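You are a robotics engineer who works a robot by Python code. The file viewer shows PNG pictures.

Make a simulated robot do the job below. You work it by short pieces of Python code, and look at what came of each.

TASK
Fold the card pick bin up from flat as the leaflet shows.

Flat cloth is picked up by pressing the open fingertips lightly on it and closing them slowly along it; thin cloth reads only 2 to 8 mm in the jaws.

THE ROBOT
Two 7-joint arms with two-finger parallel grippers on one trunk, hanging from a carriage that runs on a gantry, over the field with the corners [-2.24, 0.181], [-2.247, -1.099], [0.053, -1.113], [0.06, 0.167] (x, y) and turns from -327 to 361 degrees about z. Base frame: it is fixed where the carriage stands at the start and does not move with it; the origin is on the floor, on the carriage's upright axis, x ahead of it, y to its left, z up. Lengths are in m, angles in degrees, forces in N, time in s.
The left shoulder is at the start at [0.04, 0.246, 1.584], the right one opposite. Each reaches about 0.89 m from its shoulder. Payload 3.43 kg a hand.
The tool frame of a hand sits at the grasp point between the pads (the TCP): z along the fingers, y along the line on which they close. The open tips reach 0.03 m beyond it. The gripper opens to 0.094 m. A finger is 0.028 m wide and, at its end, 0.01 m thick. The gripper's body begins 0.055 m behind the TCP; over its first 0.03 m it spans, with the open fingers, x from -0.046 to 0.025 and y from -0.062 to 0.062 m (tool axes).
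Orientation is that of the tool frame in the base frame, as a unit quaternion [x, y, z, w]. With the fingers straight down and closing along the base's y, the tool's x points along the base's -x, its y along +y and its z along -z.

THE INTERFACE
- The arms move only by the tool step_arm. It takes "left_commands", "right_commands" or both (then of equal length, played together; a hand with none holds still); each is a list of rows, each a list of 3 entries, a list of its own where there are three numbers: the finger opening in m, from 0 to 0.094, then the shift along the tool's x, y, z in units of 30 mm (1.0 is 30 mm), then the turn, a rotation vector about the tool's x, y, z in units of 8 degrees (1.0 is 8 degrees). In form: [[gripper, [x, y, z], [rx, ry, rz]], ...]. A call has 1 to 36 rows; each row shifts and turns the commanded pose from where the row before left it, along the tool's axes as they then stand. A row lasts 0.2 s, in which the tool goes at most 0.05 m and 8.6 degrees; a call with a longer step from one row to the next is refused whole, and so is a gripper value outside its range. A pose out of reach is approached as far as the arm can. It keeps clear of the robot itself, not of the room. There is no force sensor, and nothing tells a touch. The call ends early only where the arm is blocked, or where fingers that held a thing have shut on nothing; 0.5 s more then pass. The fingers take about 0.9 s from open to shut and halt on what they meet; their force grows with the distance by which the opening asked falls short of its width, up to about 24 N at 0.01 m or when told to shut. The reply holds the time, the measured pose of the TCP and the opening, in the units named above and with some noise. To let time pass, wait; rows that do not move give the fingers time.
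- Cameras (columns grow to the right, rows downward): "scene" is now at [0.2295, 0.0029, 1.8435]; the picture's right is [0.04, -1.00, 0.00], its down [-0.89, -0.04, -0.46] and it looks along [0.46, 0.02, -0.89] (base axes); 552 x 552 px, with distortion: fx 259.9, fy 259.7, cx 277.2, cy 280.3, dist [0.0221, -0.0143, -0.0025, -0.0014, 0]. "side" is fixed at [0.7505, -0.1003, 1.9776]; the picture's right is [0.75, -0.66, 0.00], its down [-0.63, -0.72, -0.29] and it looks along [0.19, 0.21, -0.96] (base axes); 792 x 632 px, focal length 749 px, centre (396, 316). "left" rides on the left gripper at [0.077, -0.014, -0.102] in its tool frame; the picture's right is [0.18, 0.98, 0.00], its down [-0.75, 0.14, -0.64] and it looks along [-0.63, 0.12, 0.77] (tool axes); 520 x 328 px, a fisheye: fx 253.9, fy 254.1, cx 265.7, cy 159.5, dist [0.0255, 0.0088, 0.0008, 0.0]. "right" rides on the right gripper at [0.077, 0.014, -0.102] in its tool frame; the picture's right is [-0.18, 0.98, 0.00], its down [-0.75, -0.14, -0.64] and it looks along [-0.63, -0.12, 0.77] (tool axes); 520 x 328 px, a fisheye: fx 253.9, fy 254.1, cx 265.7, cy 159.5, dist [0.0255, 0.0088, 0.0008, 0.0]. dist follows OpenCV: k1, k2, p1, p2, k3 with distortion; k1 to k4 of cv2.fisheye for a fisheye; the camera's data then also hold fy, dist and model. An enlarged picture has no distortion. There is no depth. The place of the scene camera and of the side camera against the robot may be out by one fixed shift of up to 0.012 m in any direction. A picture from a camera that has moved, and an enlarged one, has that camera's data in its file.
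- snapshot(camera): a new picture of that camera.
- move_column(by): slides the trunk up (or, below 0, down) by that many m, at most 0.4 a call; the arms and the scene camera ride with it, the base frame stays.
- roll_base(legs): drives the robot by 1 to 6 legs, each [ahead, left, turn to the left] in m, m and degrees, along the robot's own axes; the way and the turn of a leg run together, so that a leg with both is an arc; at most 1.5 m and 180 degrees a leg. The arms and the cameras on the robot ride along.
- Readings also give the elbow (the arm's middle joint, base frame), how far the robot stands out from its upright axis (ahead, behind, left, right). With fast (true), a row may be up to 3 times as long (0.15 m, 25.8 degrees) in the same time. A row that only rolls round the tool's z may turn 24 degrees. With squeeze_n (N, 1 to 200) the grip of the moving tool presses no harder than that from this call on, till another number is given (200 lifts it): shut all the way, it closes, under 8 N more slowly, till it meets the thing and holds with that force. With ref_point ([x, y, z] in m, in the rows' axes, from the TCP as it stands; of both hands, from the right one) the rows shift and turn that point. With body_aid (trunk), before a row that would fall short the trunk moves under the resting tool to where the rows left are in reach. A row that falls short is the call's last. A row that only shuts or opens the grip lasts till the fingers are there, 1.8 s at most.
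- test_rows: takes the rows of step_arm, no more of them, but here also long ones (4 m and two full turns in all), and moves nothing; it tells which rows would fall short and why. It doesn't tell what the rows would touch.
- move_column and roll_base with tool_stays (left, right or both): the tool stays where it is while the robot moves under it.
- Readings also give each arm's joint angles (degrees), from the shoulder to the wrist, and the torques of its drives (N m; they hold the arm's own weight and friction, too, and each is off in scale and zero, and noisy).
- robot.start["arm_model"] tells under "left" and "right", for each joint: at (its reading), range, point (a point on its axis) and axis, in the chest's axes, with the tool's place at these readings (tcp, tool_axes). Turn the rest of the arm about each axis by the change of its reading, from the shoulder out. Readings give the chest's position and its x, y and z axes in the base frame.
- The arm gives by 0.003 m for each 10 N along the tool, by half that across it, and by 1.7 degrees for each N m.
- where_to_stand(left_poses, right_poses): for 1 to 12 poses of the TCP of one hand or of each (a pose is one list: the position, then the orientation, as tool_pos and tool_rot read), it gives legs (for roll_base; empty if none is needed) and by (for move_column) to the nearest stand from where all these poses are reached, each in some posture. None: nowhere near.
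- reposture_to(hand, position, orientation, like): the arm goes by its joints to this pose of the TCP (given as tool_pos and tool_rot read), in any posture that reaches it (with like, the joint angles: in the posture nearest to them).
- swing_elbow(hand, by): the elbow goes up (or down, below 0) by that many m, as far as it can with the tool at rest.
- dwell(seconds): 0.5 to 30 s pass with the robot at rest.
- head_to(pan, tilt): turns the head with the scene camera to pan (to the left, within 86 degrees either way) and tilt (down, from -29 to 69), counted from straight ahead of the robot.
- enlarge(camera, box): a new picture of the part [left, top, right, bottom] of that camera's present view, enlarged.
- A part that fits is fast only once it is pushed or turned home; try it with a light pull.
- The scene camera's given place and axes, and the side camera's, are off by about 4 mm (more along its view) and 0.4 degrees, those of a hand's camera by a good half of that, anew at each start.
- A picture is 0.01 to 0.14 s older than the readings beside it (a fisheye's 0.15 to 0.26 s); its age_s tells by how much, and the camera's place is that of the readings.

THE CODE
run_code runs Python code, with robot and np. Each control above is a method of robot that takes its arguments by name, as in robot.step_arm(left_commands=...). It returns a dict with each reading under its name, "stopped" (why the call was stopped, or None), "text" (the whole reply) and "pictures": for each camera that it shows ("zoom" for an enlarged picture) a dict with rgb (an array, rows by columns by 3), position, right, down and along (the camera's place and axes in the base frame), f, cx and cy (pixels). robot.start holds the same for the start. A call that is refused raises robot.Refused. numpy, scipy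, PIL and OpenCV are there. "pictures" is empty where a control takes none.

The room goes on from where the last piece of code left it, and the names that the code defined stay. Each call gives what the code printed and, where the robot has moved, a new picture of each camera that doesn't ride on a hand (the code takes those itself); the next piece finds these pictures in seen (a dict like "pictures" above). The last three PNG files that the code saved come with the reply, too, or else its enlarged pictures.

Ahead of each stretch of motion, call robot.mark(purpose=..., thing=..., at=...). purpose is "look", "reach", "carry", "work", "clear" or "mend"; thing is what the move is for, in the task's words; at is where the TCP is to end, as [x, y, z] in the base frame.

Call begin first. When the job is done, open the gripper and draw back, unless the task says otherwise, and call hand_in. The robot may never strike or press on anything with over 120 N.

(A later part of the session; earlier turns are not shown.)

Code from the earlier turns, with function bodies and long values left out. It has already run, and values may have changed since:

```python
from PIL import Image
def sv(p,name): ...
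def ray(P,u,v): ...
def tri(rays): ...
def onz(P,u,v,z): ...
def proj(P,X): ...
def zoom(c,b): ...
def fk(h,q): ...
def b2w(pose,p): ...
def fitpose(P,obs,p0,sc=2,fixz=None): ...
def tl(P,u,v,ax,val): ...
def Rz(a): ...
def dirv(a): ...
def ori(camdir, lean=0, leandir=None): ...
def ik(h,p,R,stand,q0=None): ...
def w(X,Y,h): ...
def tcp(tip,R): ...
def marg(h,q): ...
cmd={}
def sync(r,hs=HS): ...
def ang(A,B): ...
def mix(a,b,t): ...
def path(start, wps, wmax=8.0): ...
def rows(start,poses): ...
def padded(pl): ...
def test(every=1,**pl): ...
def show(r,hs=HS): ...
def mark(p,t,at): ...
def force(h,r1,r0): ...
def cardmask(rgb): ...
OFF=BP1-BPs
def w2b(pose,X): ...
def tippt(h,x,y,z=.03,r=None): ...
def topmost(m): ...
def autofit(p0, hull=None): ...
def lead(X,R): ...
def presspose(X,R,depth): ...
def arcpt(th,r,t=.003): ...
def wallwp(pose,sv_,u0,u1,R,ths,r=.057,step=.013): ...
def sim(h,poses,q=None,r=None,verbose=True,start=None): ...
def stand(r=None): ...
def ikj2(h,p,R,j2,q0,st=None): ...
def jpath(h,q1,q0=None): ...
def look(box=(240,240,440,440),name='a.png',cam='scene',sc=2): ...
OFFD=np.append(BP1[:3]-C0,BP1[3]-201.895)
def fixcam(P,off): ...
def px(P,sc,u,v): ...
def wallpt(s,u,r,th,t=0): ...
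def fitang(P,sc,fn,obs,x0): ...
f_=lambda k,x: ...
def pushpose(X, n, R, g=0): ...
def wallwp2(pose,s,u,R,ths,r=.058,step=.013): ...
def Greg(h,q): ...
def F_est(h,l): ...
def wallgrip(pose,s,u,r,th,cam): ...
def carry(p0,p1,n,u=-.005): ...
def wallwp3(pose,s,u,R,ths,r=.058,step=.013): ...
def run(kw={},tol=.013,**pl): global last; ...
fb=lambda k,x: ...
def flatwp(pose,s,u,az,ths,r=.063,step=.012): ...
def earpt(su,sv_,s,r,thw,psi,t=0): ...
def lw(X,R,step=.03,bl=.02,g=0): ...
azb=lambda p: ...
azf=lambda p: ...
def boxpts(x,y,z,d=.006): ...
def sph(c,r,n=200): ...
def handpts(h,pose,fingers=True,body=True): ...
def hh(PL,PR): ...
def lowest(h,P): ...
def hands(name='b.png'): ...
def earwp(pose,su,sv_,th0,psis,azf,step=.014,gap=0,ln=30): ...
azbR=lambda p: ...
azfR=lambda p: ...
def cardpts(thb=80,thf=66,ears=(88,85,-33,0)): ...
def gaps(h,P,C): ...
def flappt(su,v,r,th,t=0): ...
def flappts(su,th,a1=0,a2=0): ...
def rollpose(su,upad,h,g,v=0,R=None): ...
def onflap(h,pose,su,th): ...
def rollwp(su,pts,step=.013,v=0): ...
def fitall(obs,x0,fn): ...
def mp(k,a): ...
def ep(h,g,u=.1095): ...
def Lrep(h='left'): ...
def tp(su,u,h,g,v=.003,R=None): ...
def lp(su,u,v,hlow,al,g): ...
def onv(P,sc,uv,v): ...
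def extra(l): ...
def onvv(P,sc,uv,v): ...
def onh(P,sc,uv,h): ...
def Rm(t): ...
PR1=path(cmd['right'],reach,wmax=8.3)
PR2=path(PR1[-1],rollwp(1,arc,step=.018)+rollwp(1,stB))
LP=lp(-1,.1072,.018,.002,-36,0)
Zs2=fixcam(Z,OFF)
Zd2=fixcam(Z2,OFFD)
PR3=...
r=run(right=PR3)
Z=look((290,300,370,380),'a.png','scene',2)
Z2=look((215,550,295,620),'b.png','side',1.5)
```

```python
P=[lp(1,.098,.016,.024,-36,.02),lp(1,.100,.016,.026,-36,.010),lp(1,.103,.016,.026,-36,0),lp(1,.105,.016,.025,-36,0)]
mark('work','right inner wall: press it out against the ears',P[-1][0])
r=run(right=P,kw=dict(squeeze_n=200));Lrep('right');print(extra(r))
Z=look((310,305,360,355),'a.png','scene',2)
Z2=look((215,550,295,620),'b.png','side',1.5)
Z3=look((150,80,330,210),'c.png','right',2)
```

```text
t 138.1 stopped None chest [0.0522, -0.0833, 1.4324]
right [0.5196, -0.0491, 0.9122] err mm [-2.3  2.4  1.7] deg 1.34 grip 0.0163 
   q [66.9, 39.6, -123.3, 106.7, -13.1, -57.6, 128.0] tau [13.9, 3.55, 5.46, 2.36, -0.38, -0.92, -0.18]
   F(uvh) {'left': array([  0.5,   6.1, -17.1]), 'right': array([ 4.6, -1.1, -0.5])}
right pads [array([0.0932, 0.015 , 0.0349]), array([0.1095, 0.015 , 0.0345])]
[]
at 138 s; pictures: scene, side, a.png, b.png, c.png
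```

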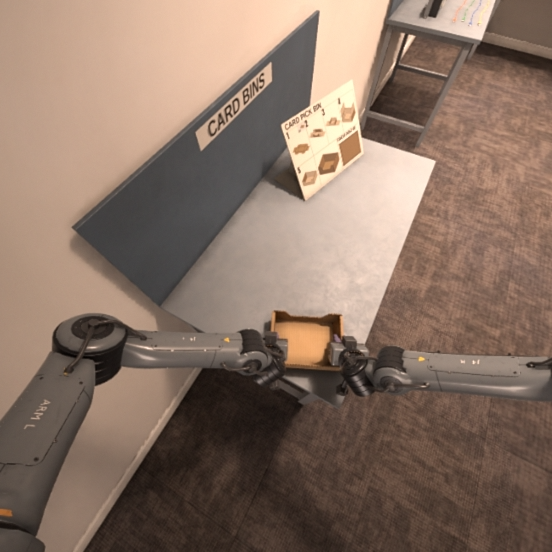

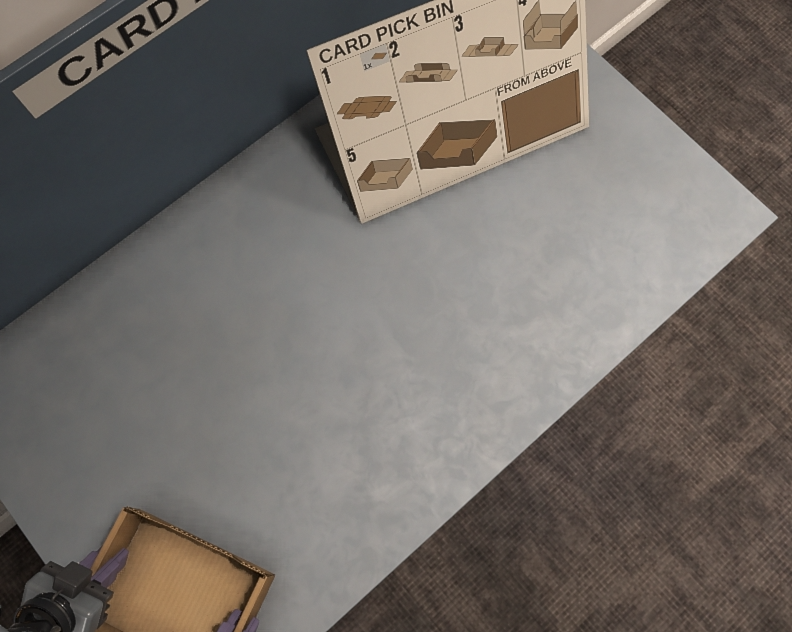

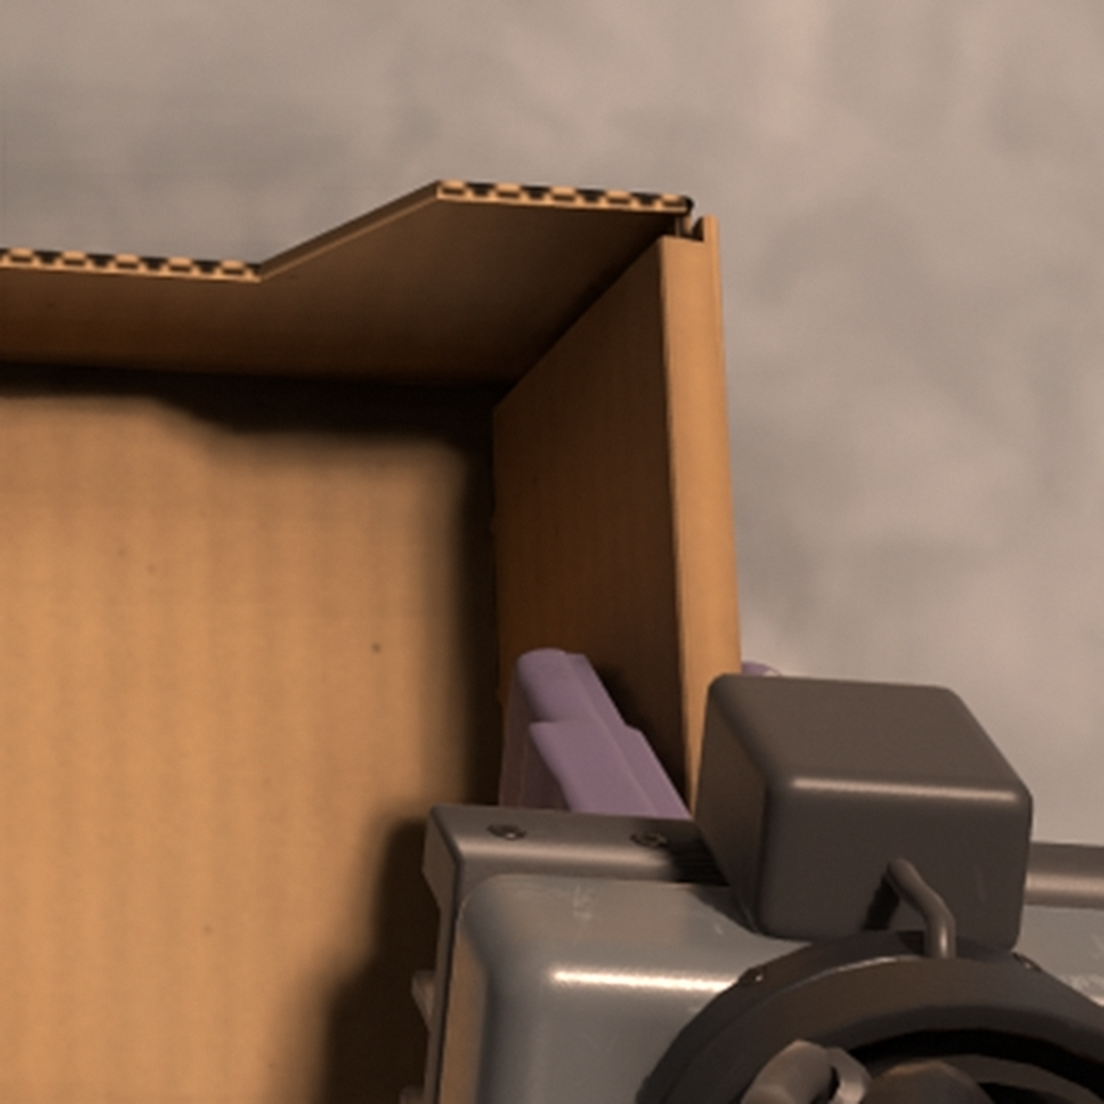

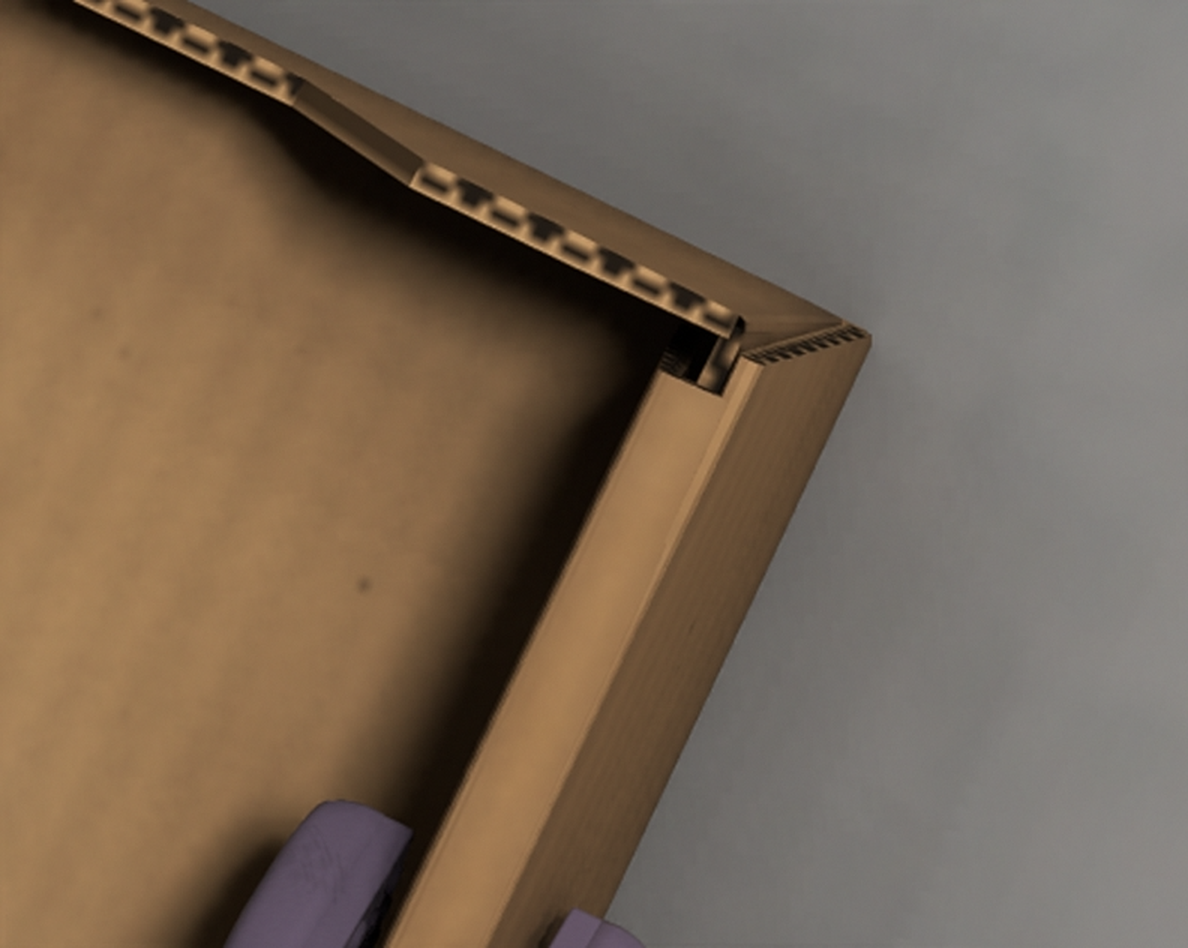

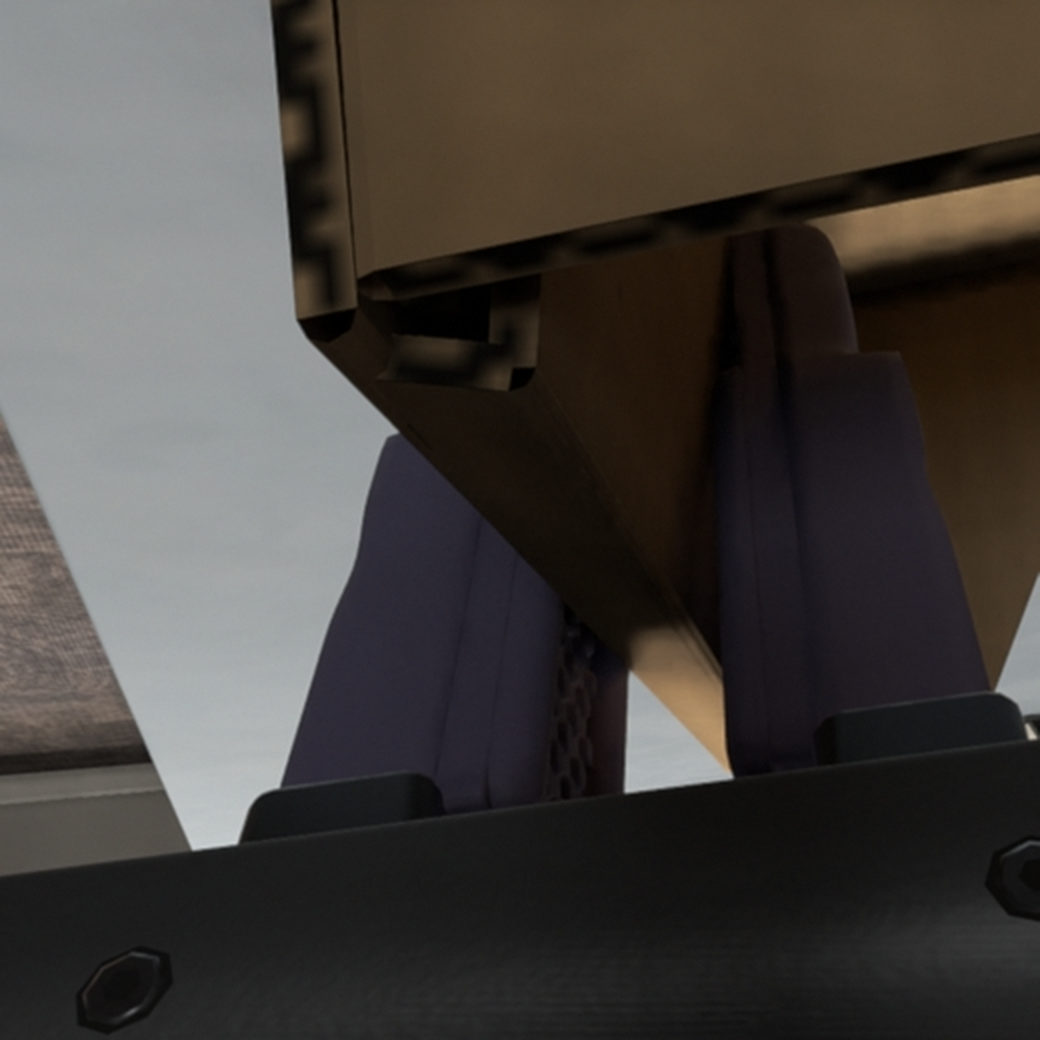

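```python
Zs3=fixcam(Z,OFF)
print('tab',onh(Zs3,2,(492,522),0),onh(Zs3,2,(498,695),0),'wall corner',onh(Zs3,2,(494,410),.003),'front wall end',onh(Zs3,2,(693,198),.0725),'dot',onh(Zs3,2,(376,648),0))
print('before: dot',onh(Zs2,2.5,(706,595),0),'slot',onh(Zs2,2.5,(781,540),0),onh(Zs2,2.5,(786,627),0),onh(Zs2,2.5,(797,627),0))
Z=look((325,318,345,340),'a.png','scene',2)
Z3=look((0,100,100,190),'c.png','left',2)
```

```text
tab [0.0925 0.0551 0.    ] [0.0923 0.0288 0.    ] wall corner [0.0929 0.0716 0.003 ] front wall end [0.1081 0.0808 0.0725] dot [0.0745 0.0349 0.    ]
before: dot [0.0732 0.0338 0.    ] slot [0.1006 0.0553 0.    ] [0.1009 0.0238 0.    ] [0.1048 0.0241 0.    ]
at 138 s; pictures: a.png, c.png
```

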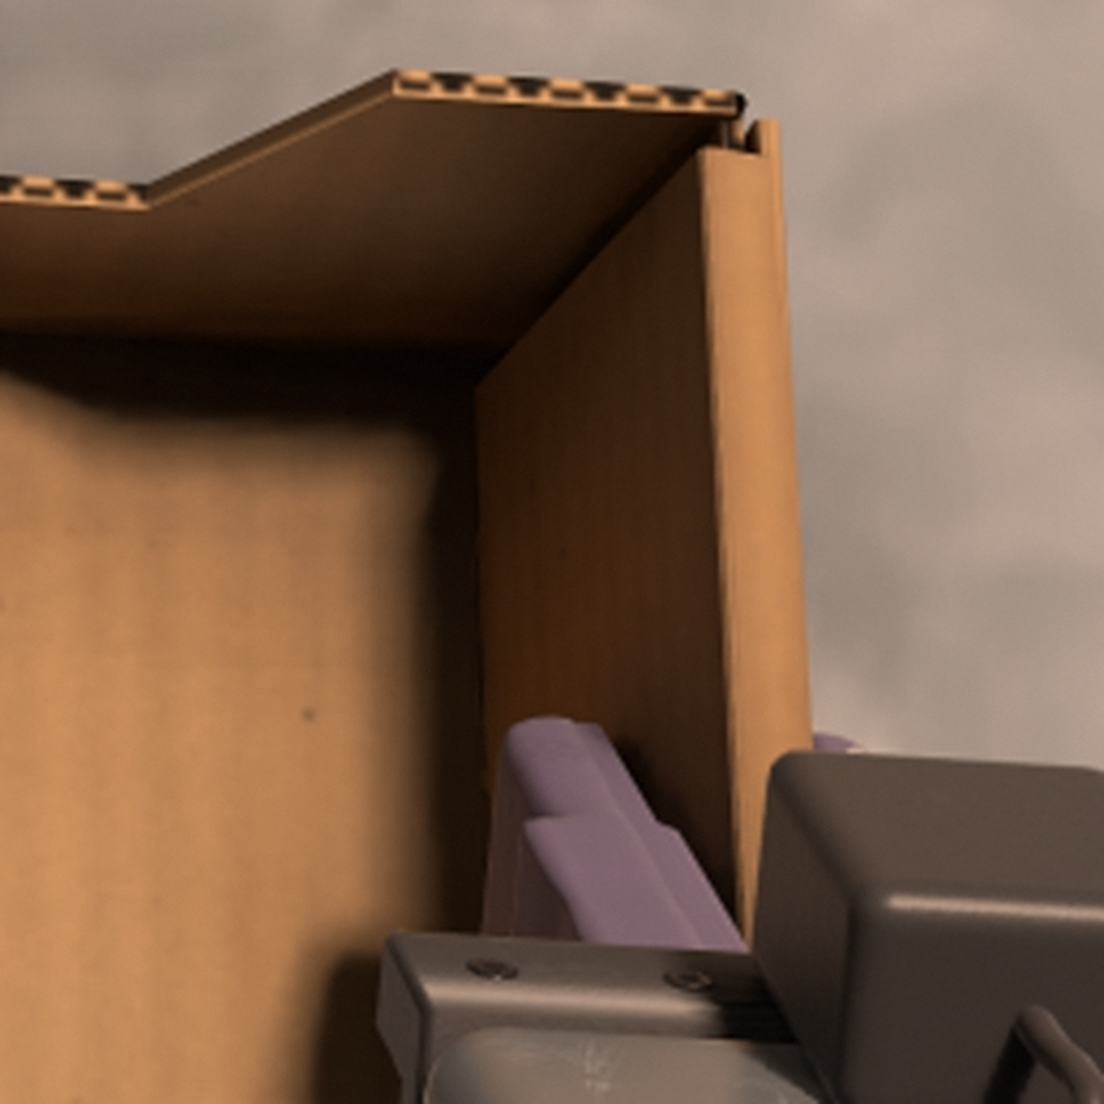

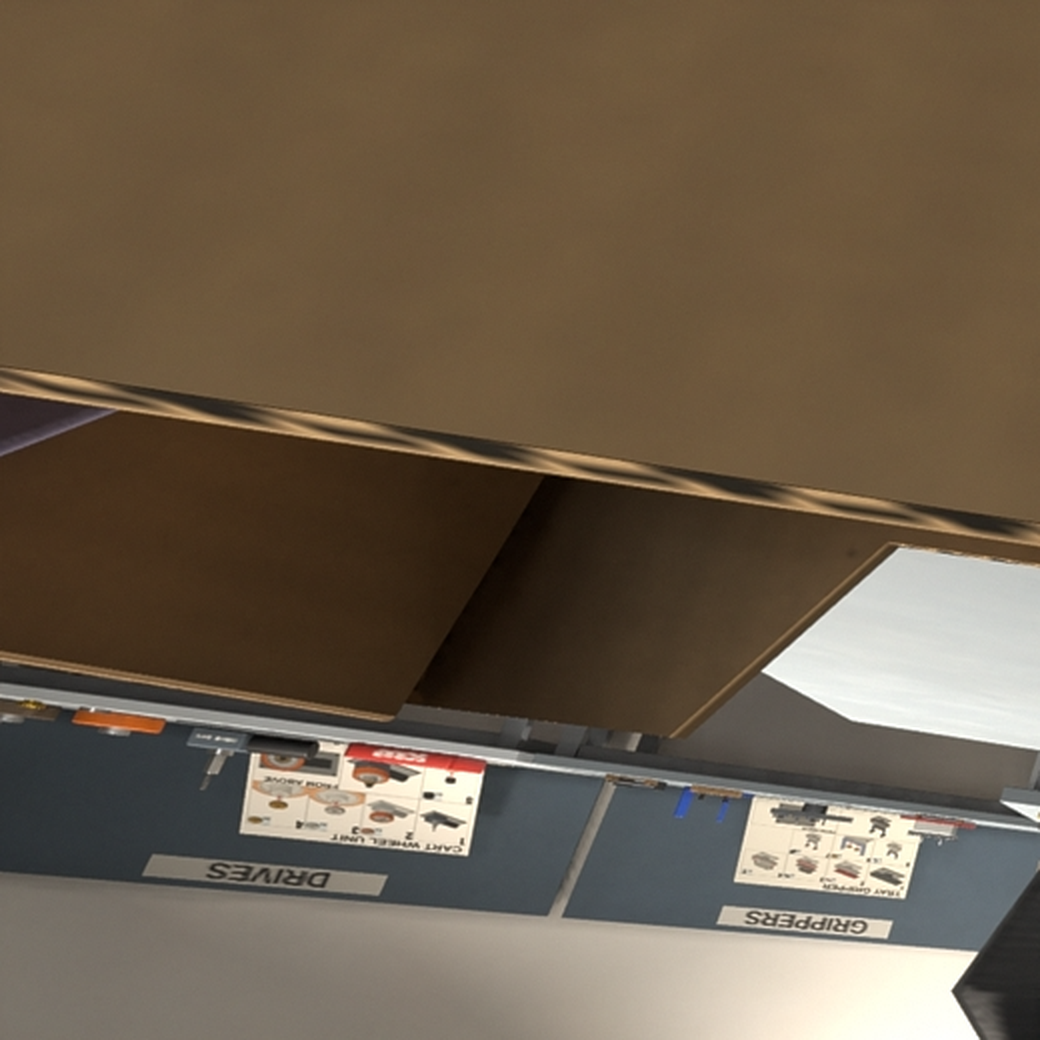

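```python
P=[lp(1,.103,.016,.025,-36,.026),lp(1,.1005,.016,.0245,-36,.026),lp(1,.0995,.017,.019,-36,.026),lp(1,.0995,.018,.013,-36,.026),lp(1,.101,.018,.0118,-36,0),lp(1,.104,.018,.0125,-36,0),lp(1,.1075,.018,.013,-36,0)]
mark('work','right inner wall: press its foot out against the ears',P[-1][0])
r=run(right=P);Lrep('right');print(extra(r))
Z=look((310,305,360,355),'a.png','scene',2)
Z2=look((215,550,295,620),'b.png','side',1.5)
Z3=look((150,80,330,210),'c.png','right',2)
```

```text
t 139.9 stopped None chest [0.0522, -0.0832, 1.4327]
right [0.523, -0.0512, 0.8993] err mm [-1.8  1.7  0.8] deg 0.48 grip 0.0131 
   q [66.3, 38.1, -124.2, 104.1, -12.7, -56.8, 128.2] tau [14.44, 3.61, 6.38, 2.16, 0.05, -1.34, 0.02]
   F(uvh) {'left': array([ -1.3,   4.1, -15.3]), 'right': array([ 4.7, -0.4,  2.1])}
right pads [array([0.0985, 0.0171, 0.0218]), array([0.1116, 0.0171, 0.0217])]
[]
at 140 s; pictures: scene, side, a.png, b.png, c.png
```

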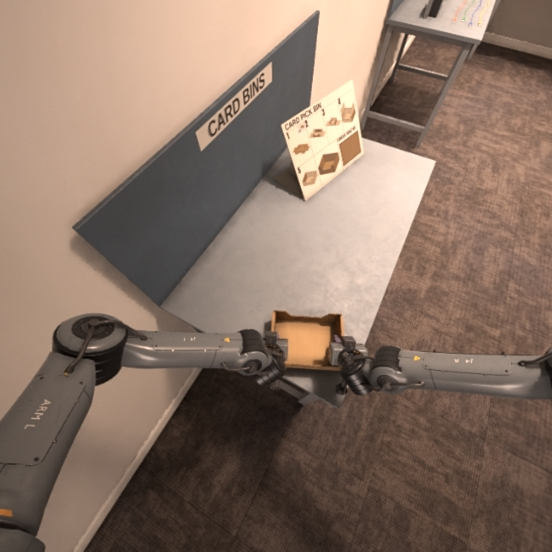

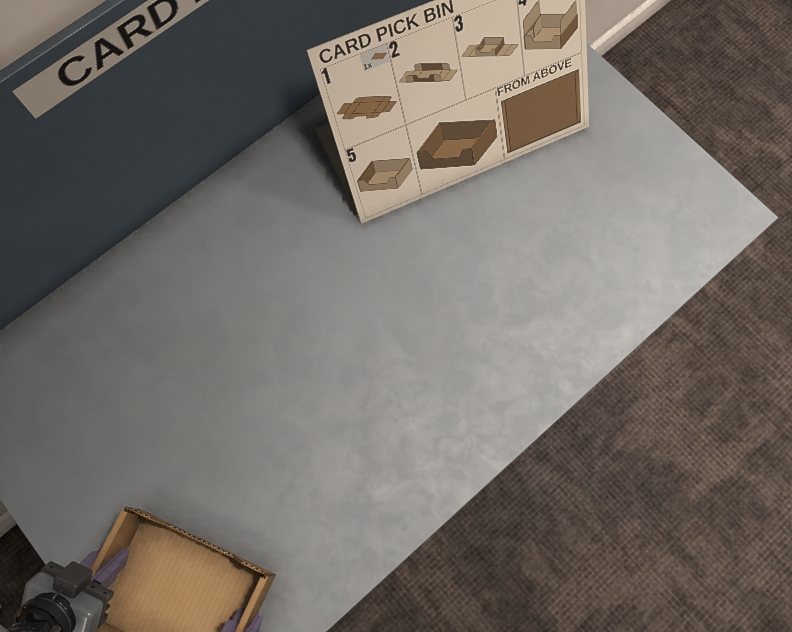

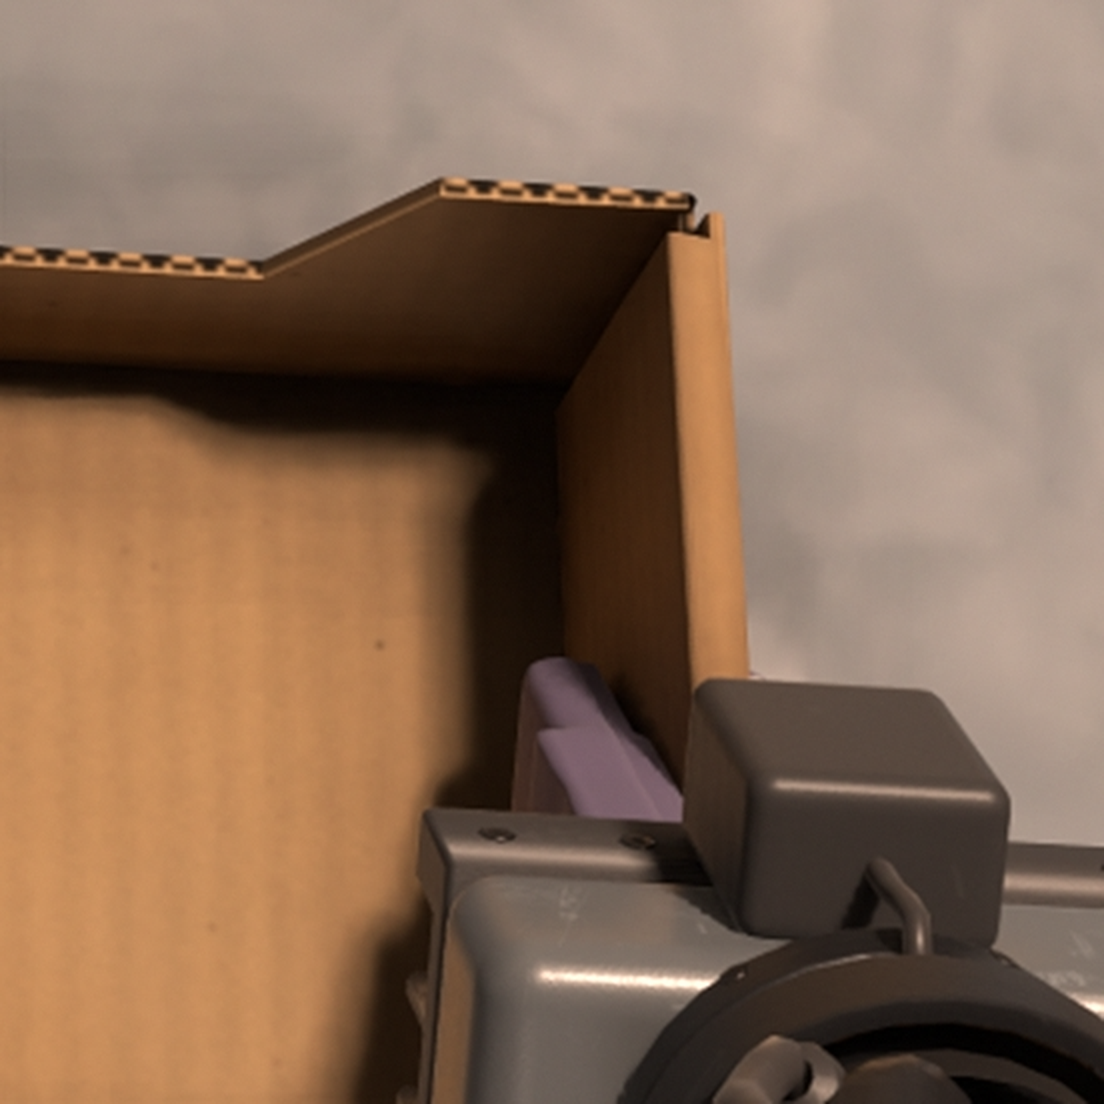

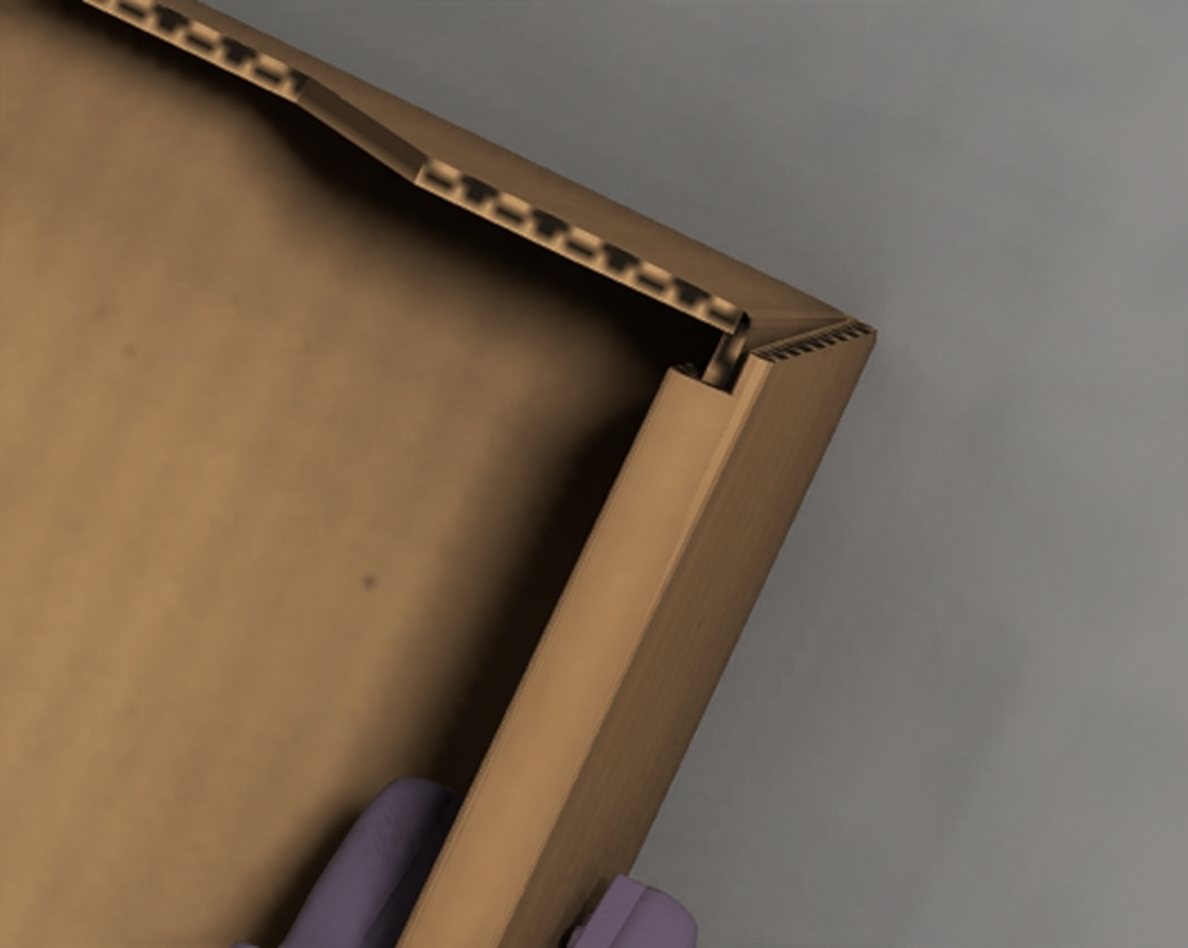

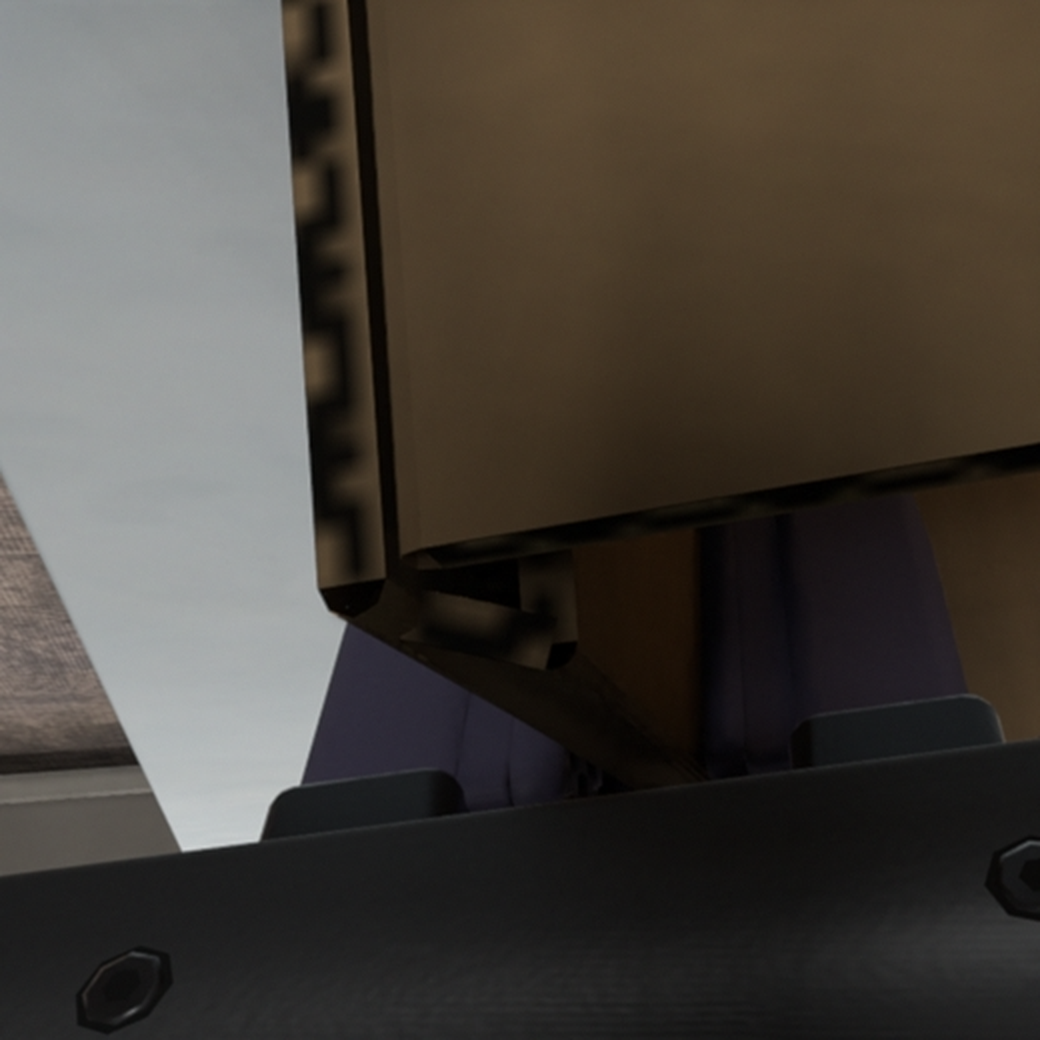

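```python
Zs3=fixcam(Z,OFF)
print('tab',onh(Zs3,2,(561,530),0),onh(Zs3,2,(565,640),0),'wall corner',onh(Zs3,2,(558,408),.003),'front wall end',onh(Zs3,2,(696,195),.0725),'dot',onh(Zs3,2,(379,645),0))
def bright(box,name,cam,sc,g=.45):
    Z=zoom(cam,box);a=(255*(Z['rgb']/255.)**g).astype(np.uint8);h_,w_=a.shape[:2];Image.fromarray(a).resize((int(w_*sc),int(h_*sc)),Image.LANCZOS).save(name);return Z
Z=bright((325,318,345,340),'a.png','scene',2)
```

```text
tab [0.1025 0.0546 0.    ] [0.1023 0.0378 0.    ] wall corner [0.1023 0.0726 0.003 ] front wall end [0.1084 0.0815 0.0725] dot [0.0748 0.0355 0.    ]
at 140 s; pictures: a.png
```

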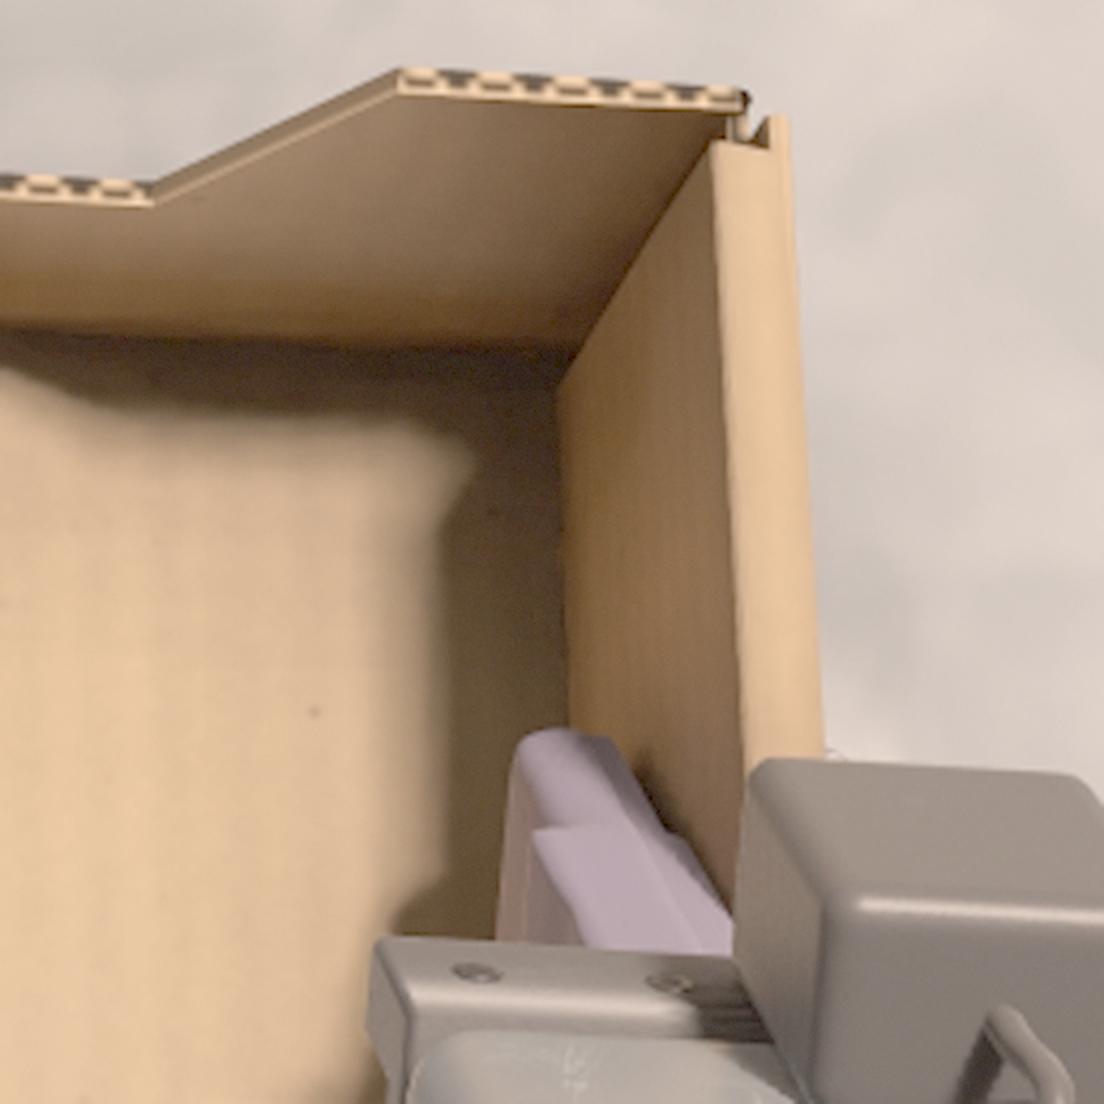

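```python
tg=lp(1,.1085,.018,-.005,-36,0)
P=path(cmd['right'],[(*tg,.004)])
mark('work','right inner wall: press its top down till the tabs drop into the slots',tg[0]+[0,0,.011])
r=run(right=P,tol=.024,kw=dict(squeeze_n=10));Lrep('right');print(extra(r))
Z=bright((325,318,345,340),'a.png','scene',2)
Z3=look((150,120,290,220),'c.png','right',2)
```

```text
t 141.2 stopped None chest [0.0534, -0.0835, 1.433]
right [0.5229, -0.0516, 0.8934] err mm [-2.3  2.3 12.9] deg 1.25 grip 0.014 
   q [64.9, 37.9, -122.6, 102.7, -14.2, -55.9, 128.5] tau [6.67, 4.63, -0.52, -3.92, -0.8, 0.32, 0.01]
   F(uvh) {'left': array([  0. ,   4.5, -16. ]), 'right': array([  2.7,  10.4, -31.3])}
right pads [array([0.0985, 0.0164, 0.0155]), array([0.1125, 0.0163, 0.0155])]
[]
at 141 s; pictures: scene, side, a.png, c.png
```

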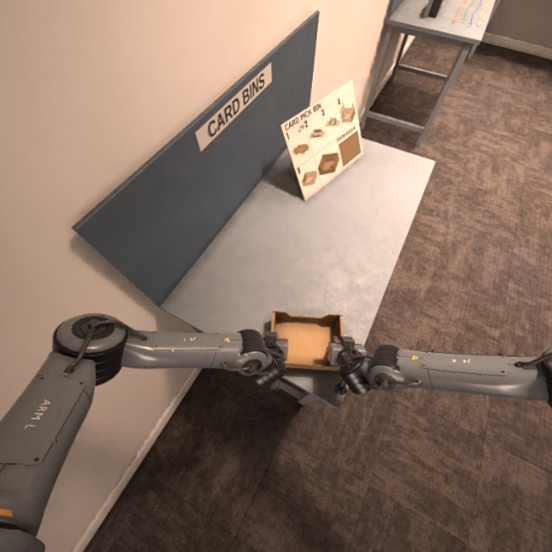

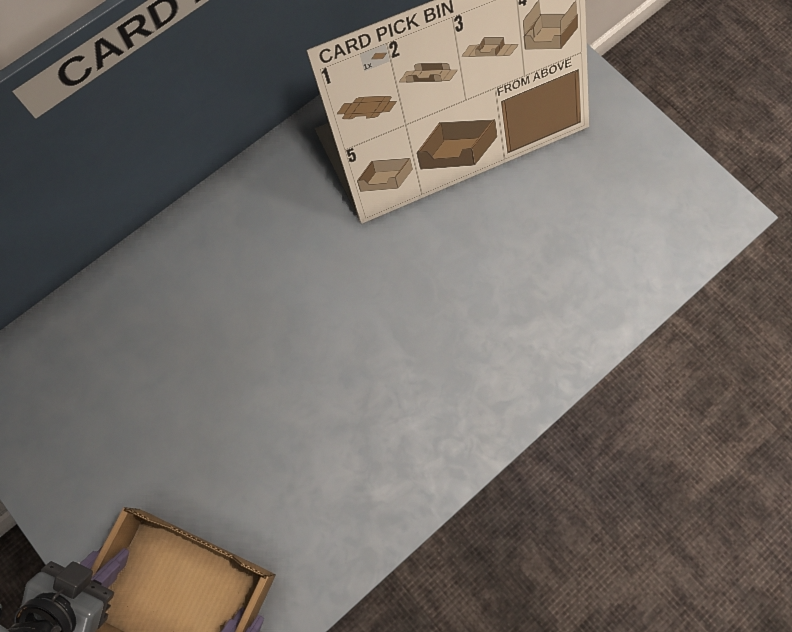

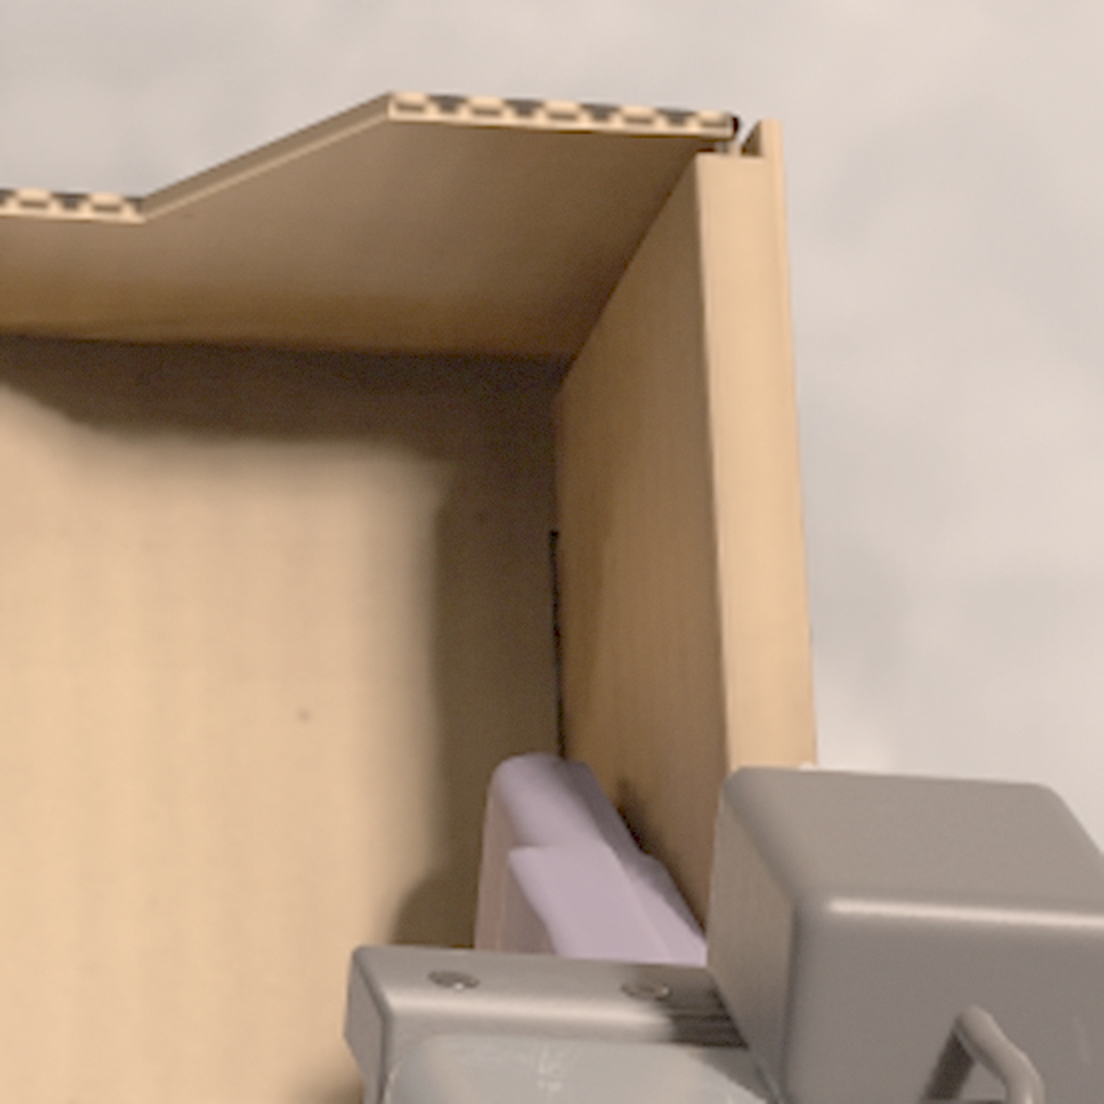

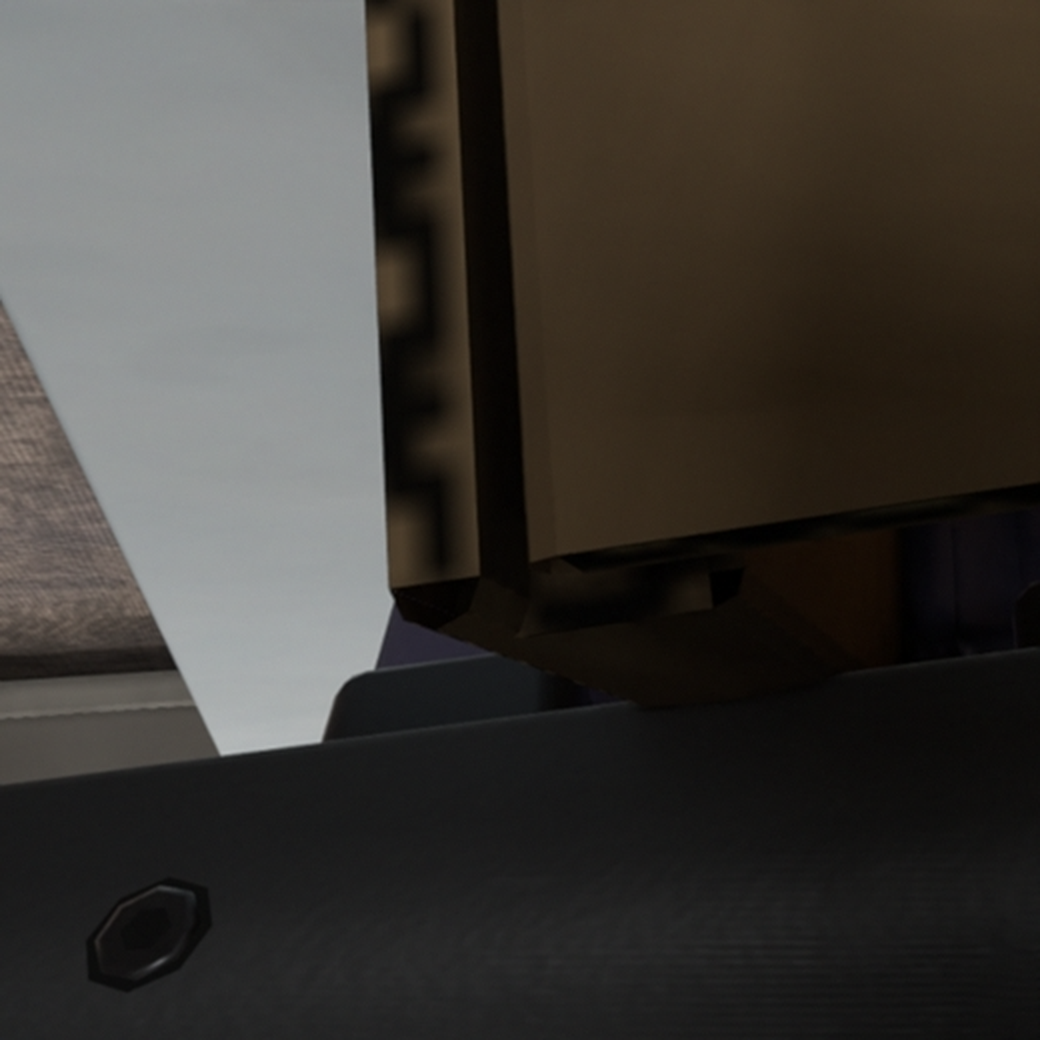

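```python
Za=bright((150,120,290,220),'a.png','right',1.5)
Zb=bright((230,120,370,220),'b.png','left',1.5)
im=np.hstack([np.array(Image.open('a.png')),np.array(Image.open('b.png'))]);Image.fromarray(im).save('a.png')
Z=look((255,295,365,405),'b.png','scene',2.3)
Z2=look((100,490,290,632),'c.png','side',1.8)
```

```text
at 141 s; pictures: a.png, b.png, c.png
```

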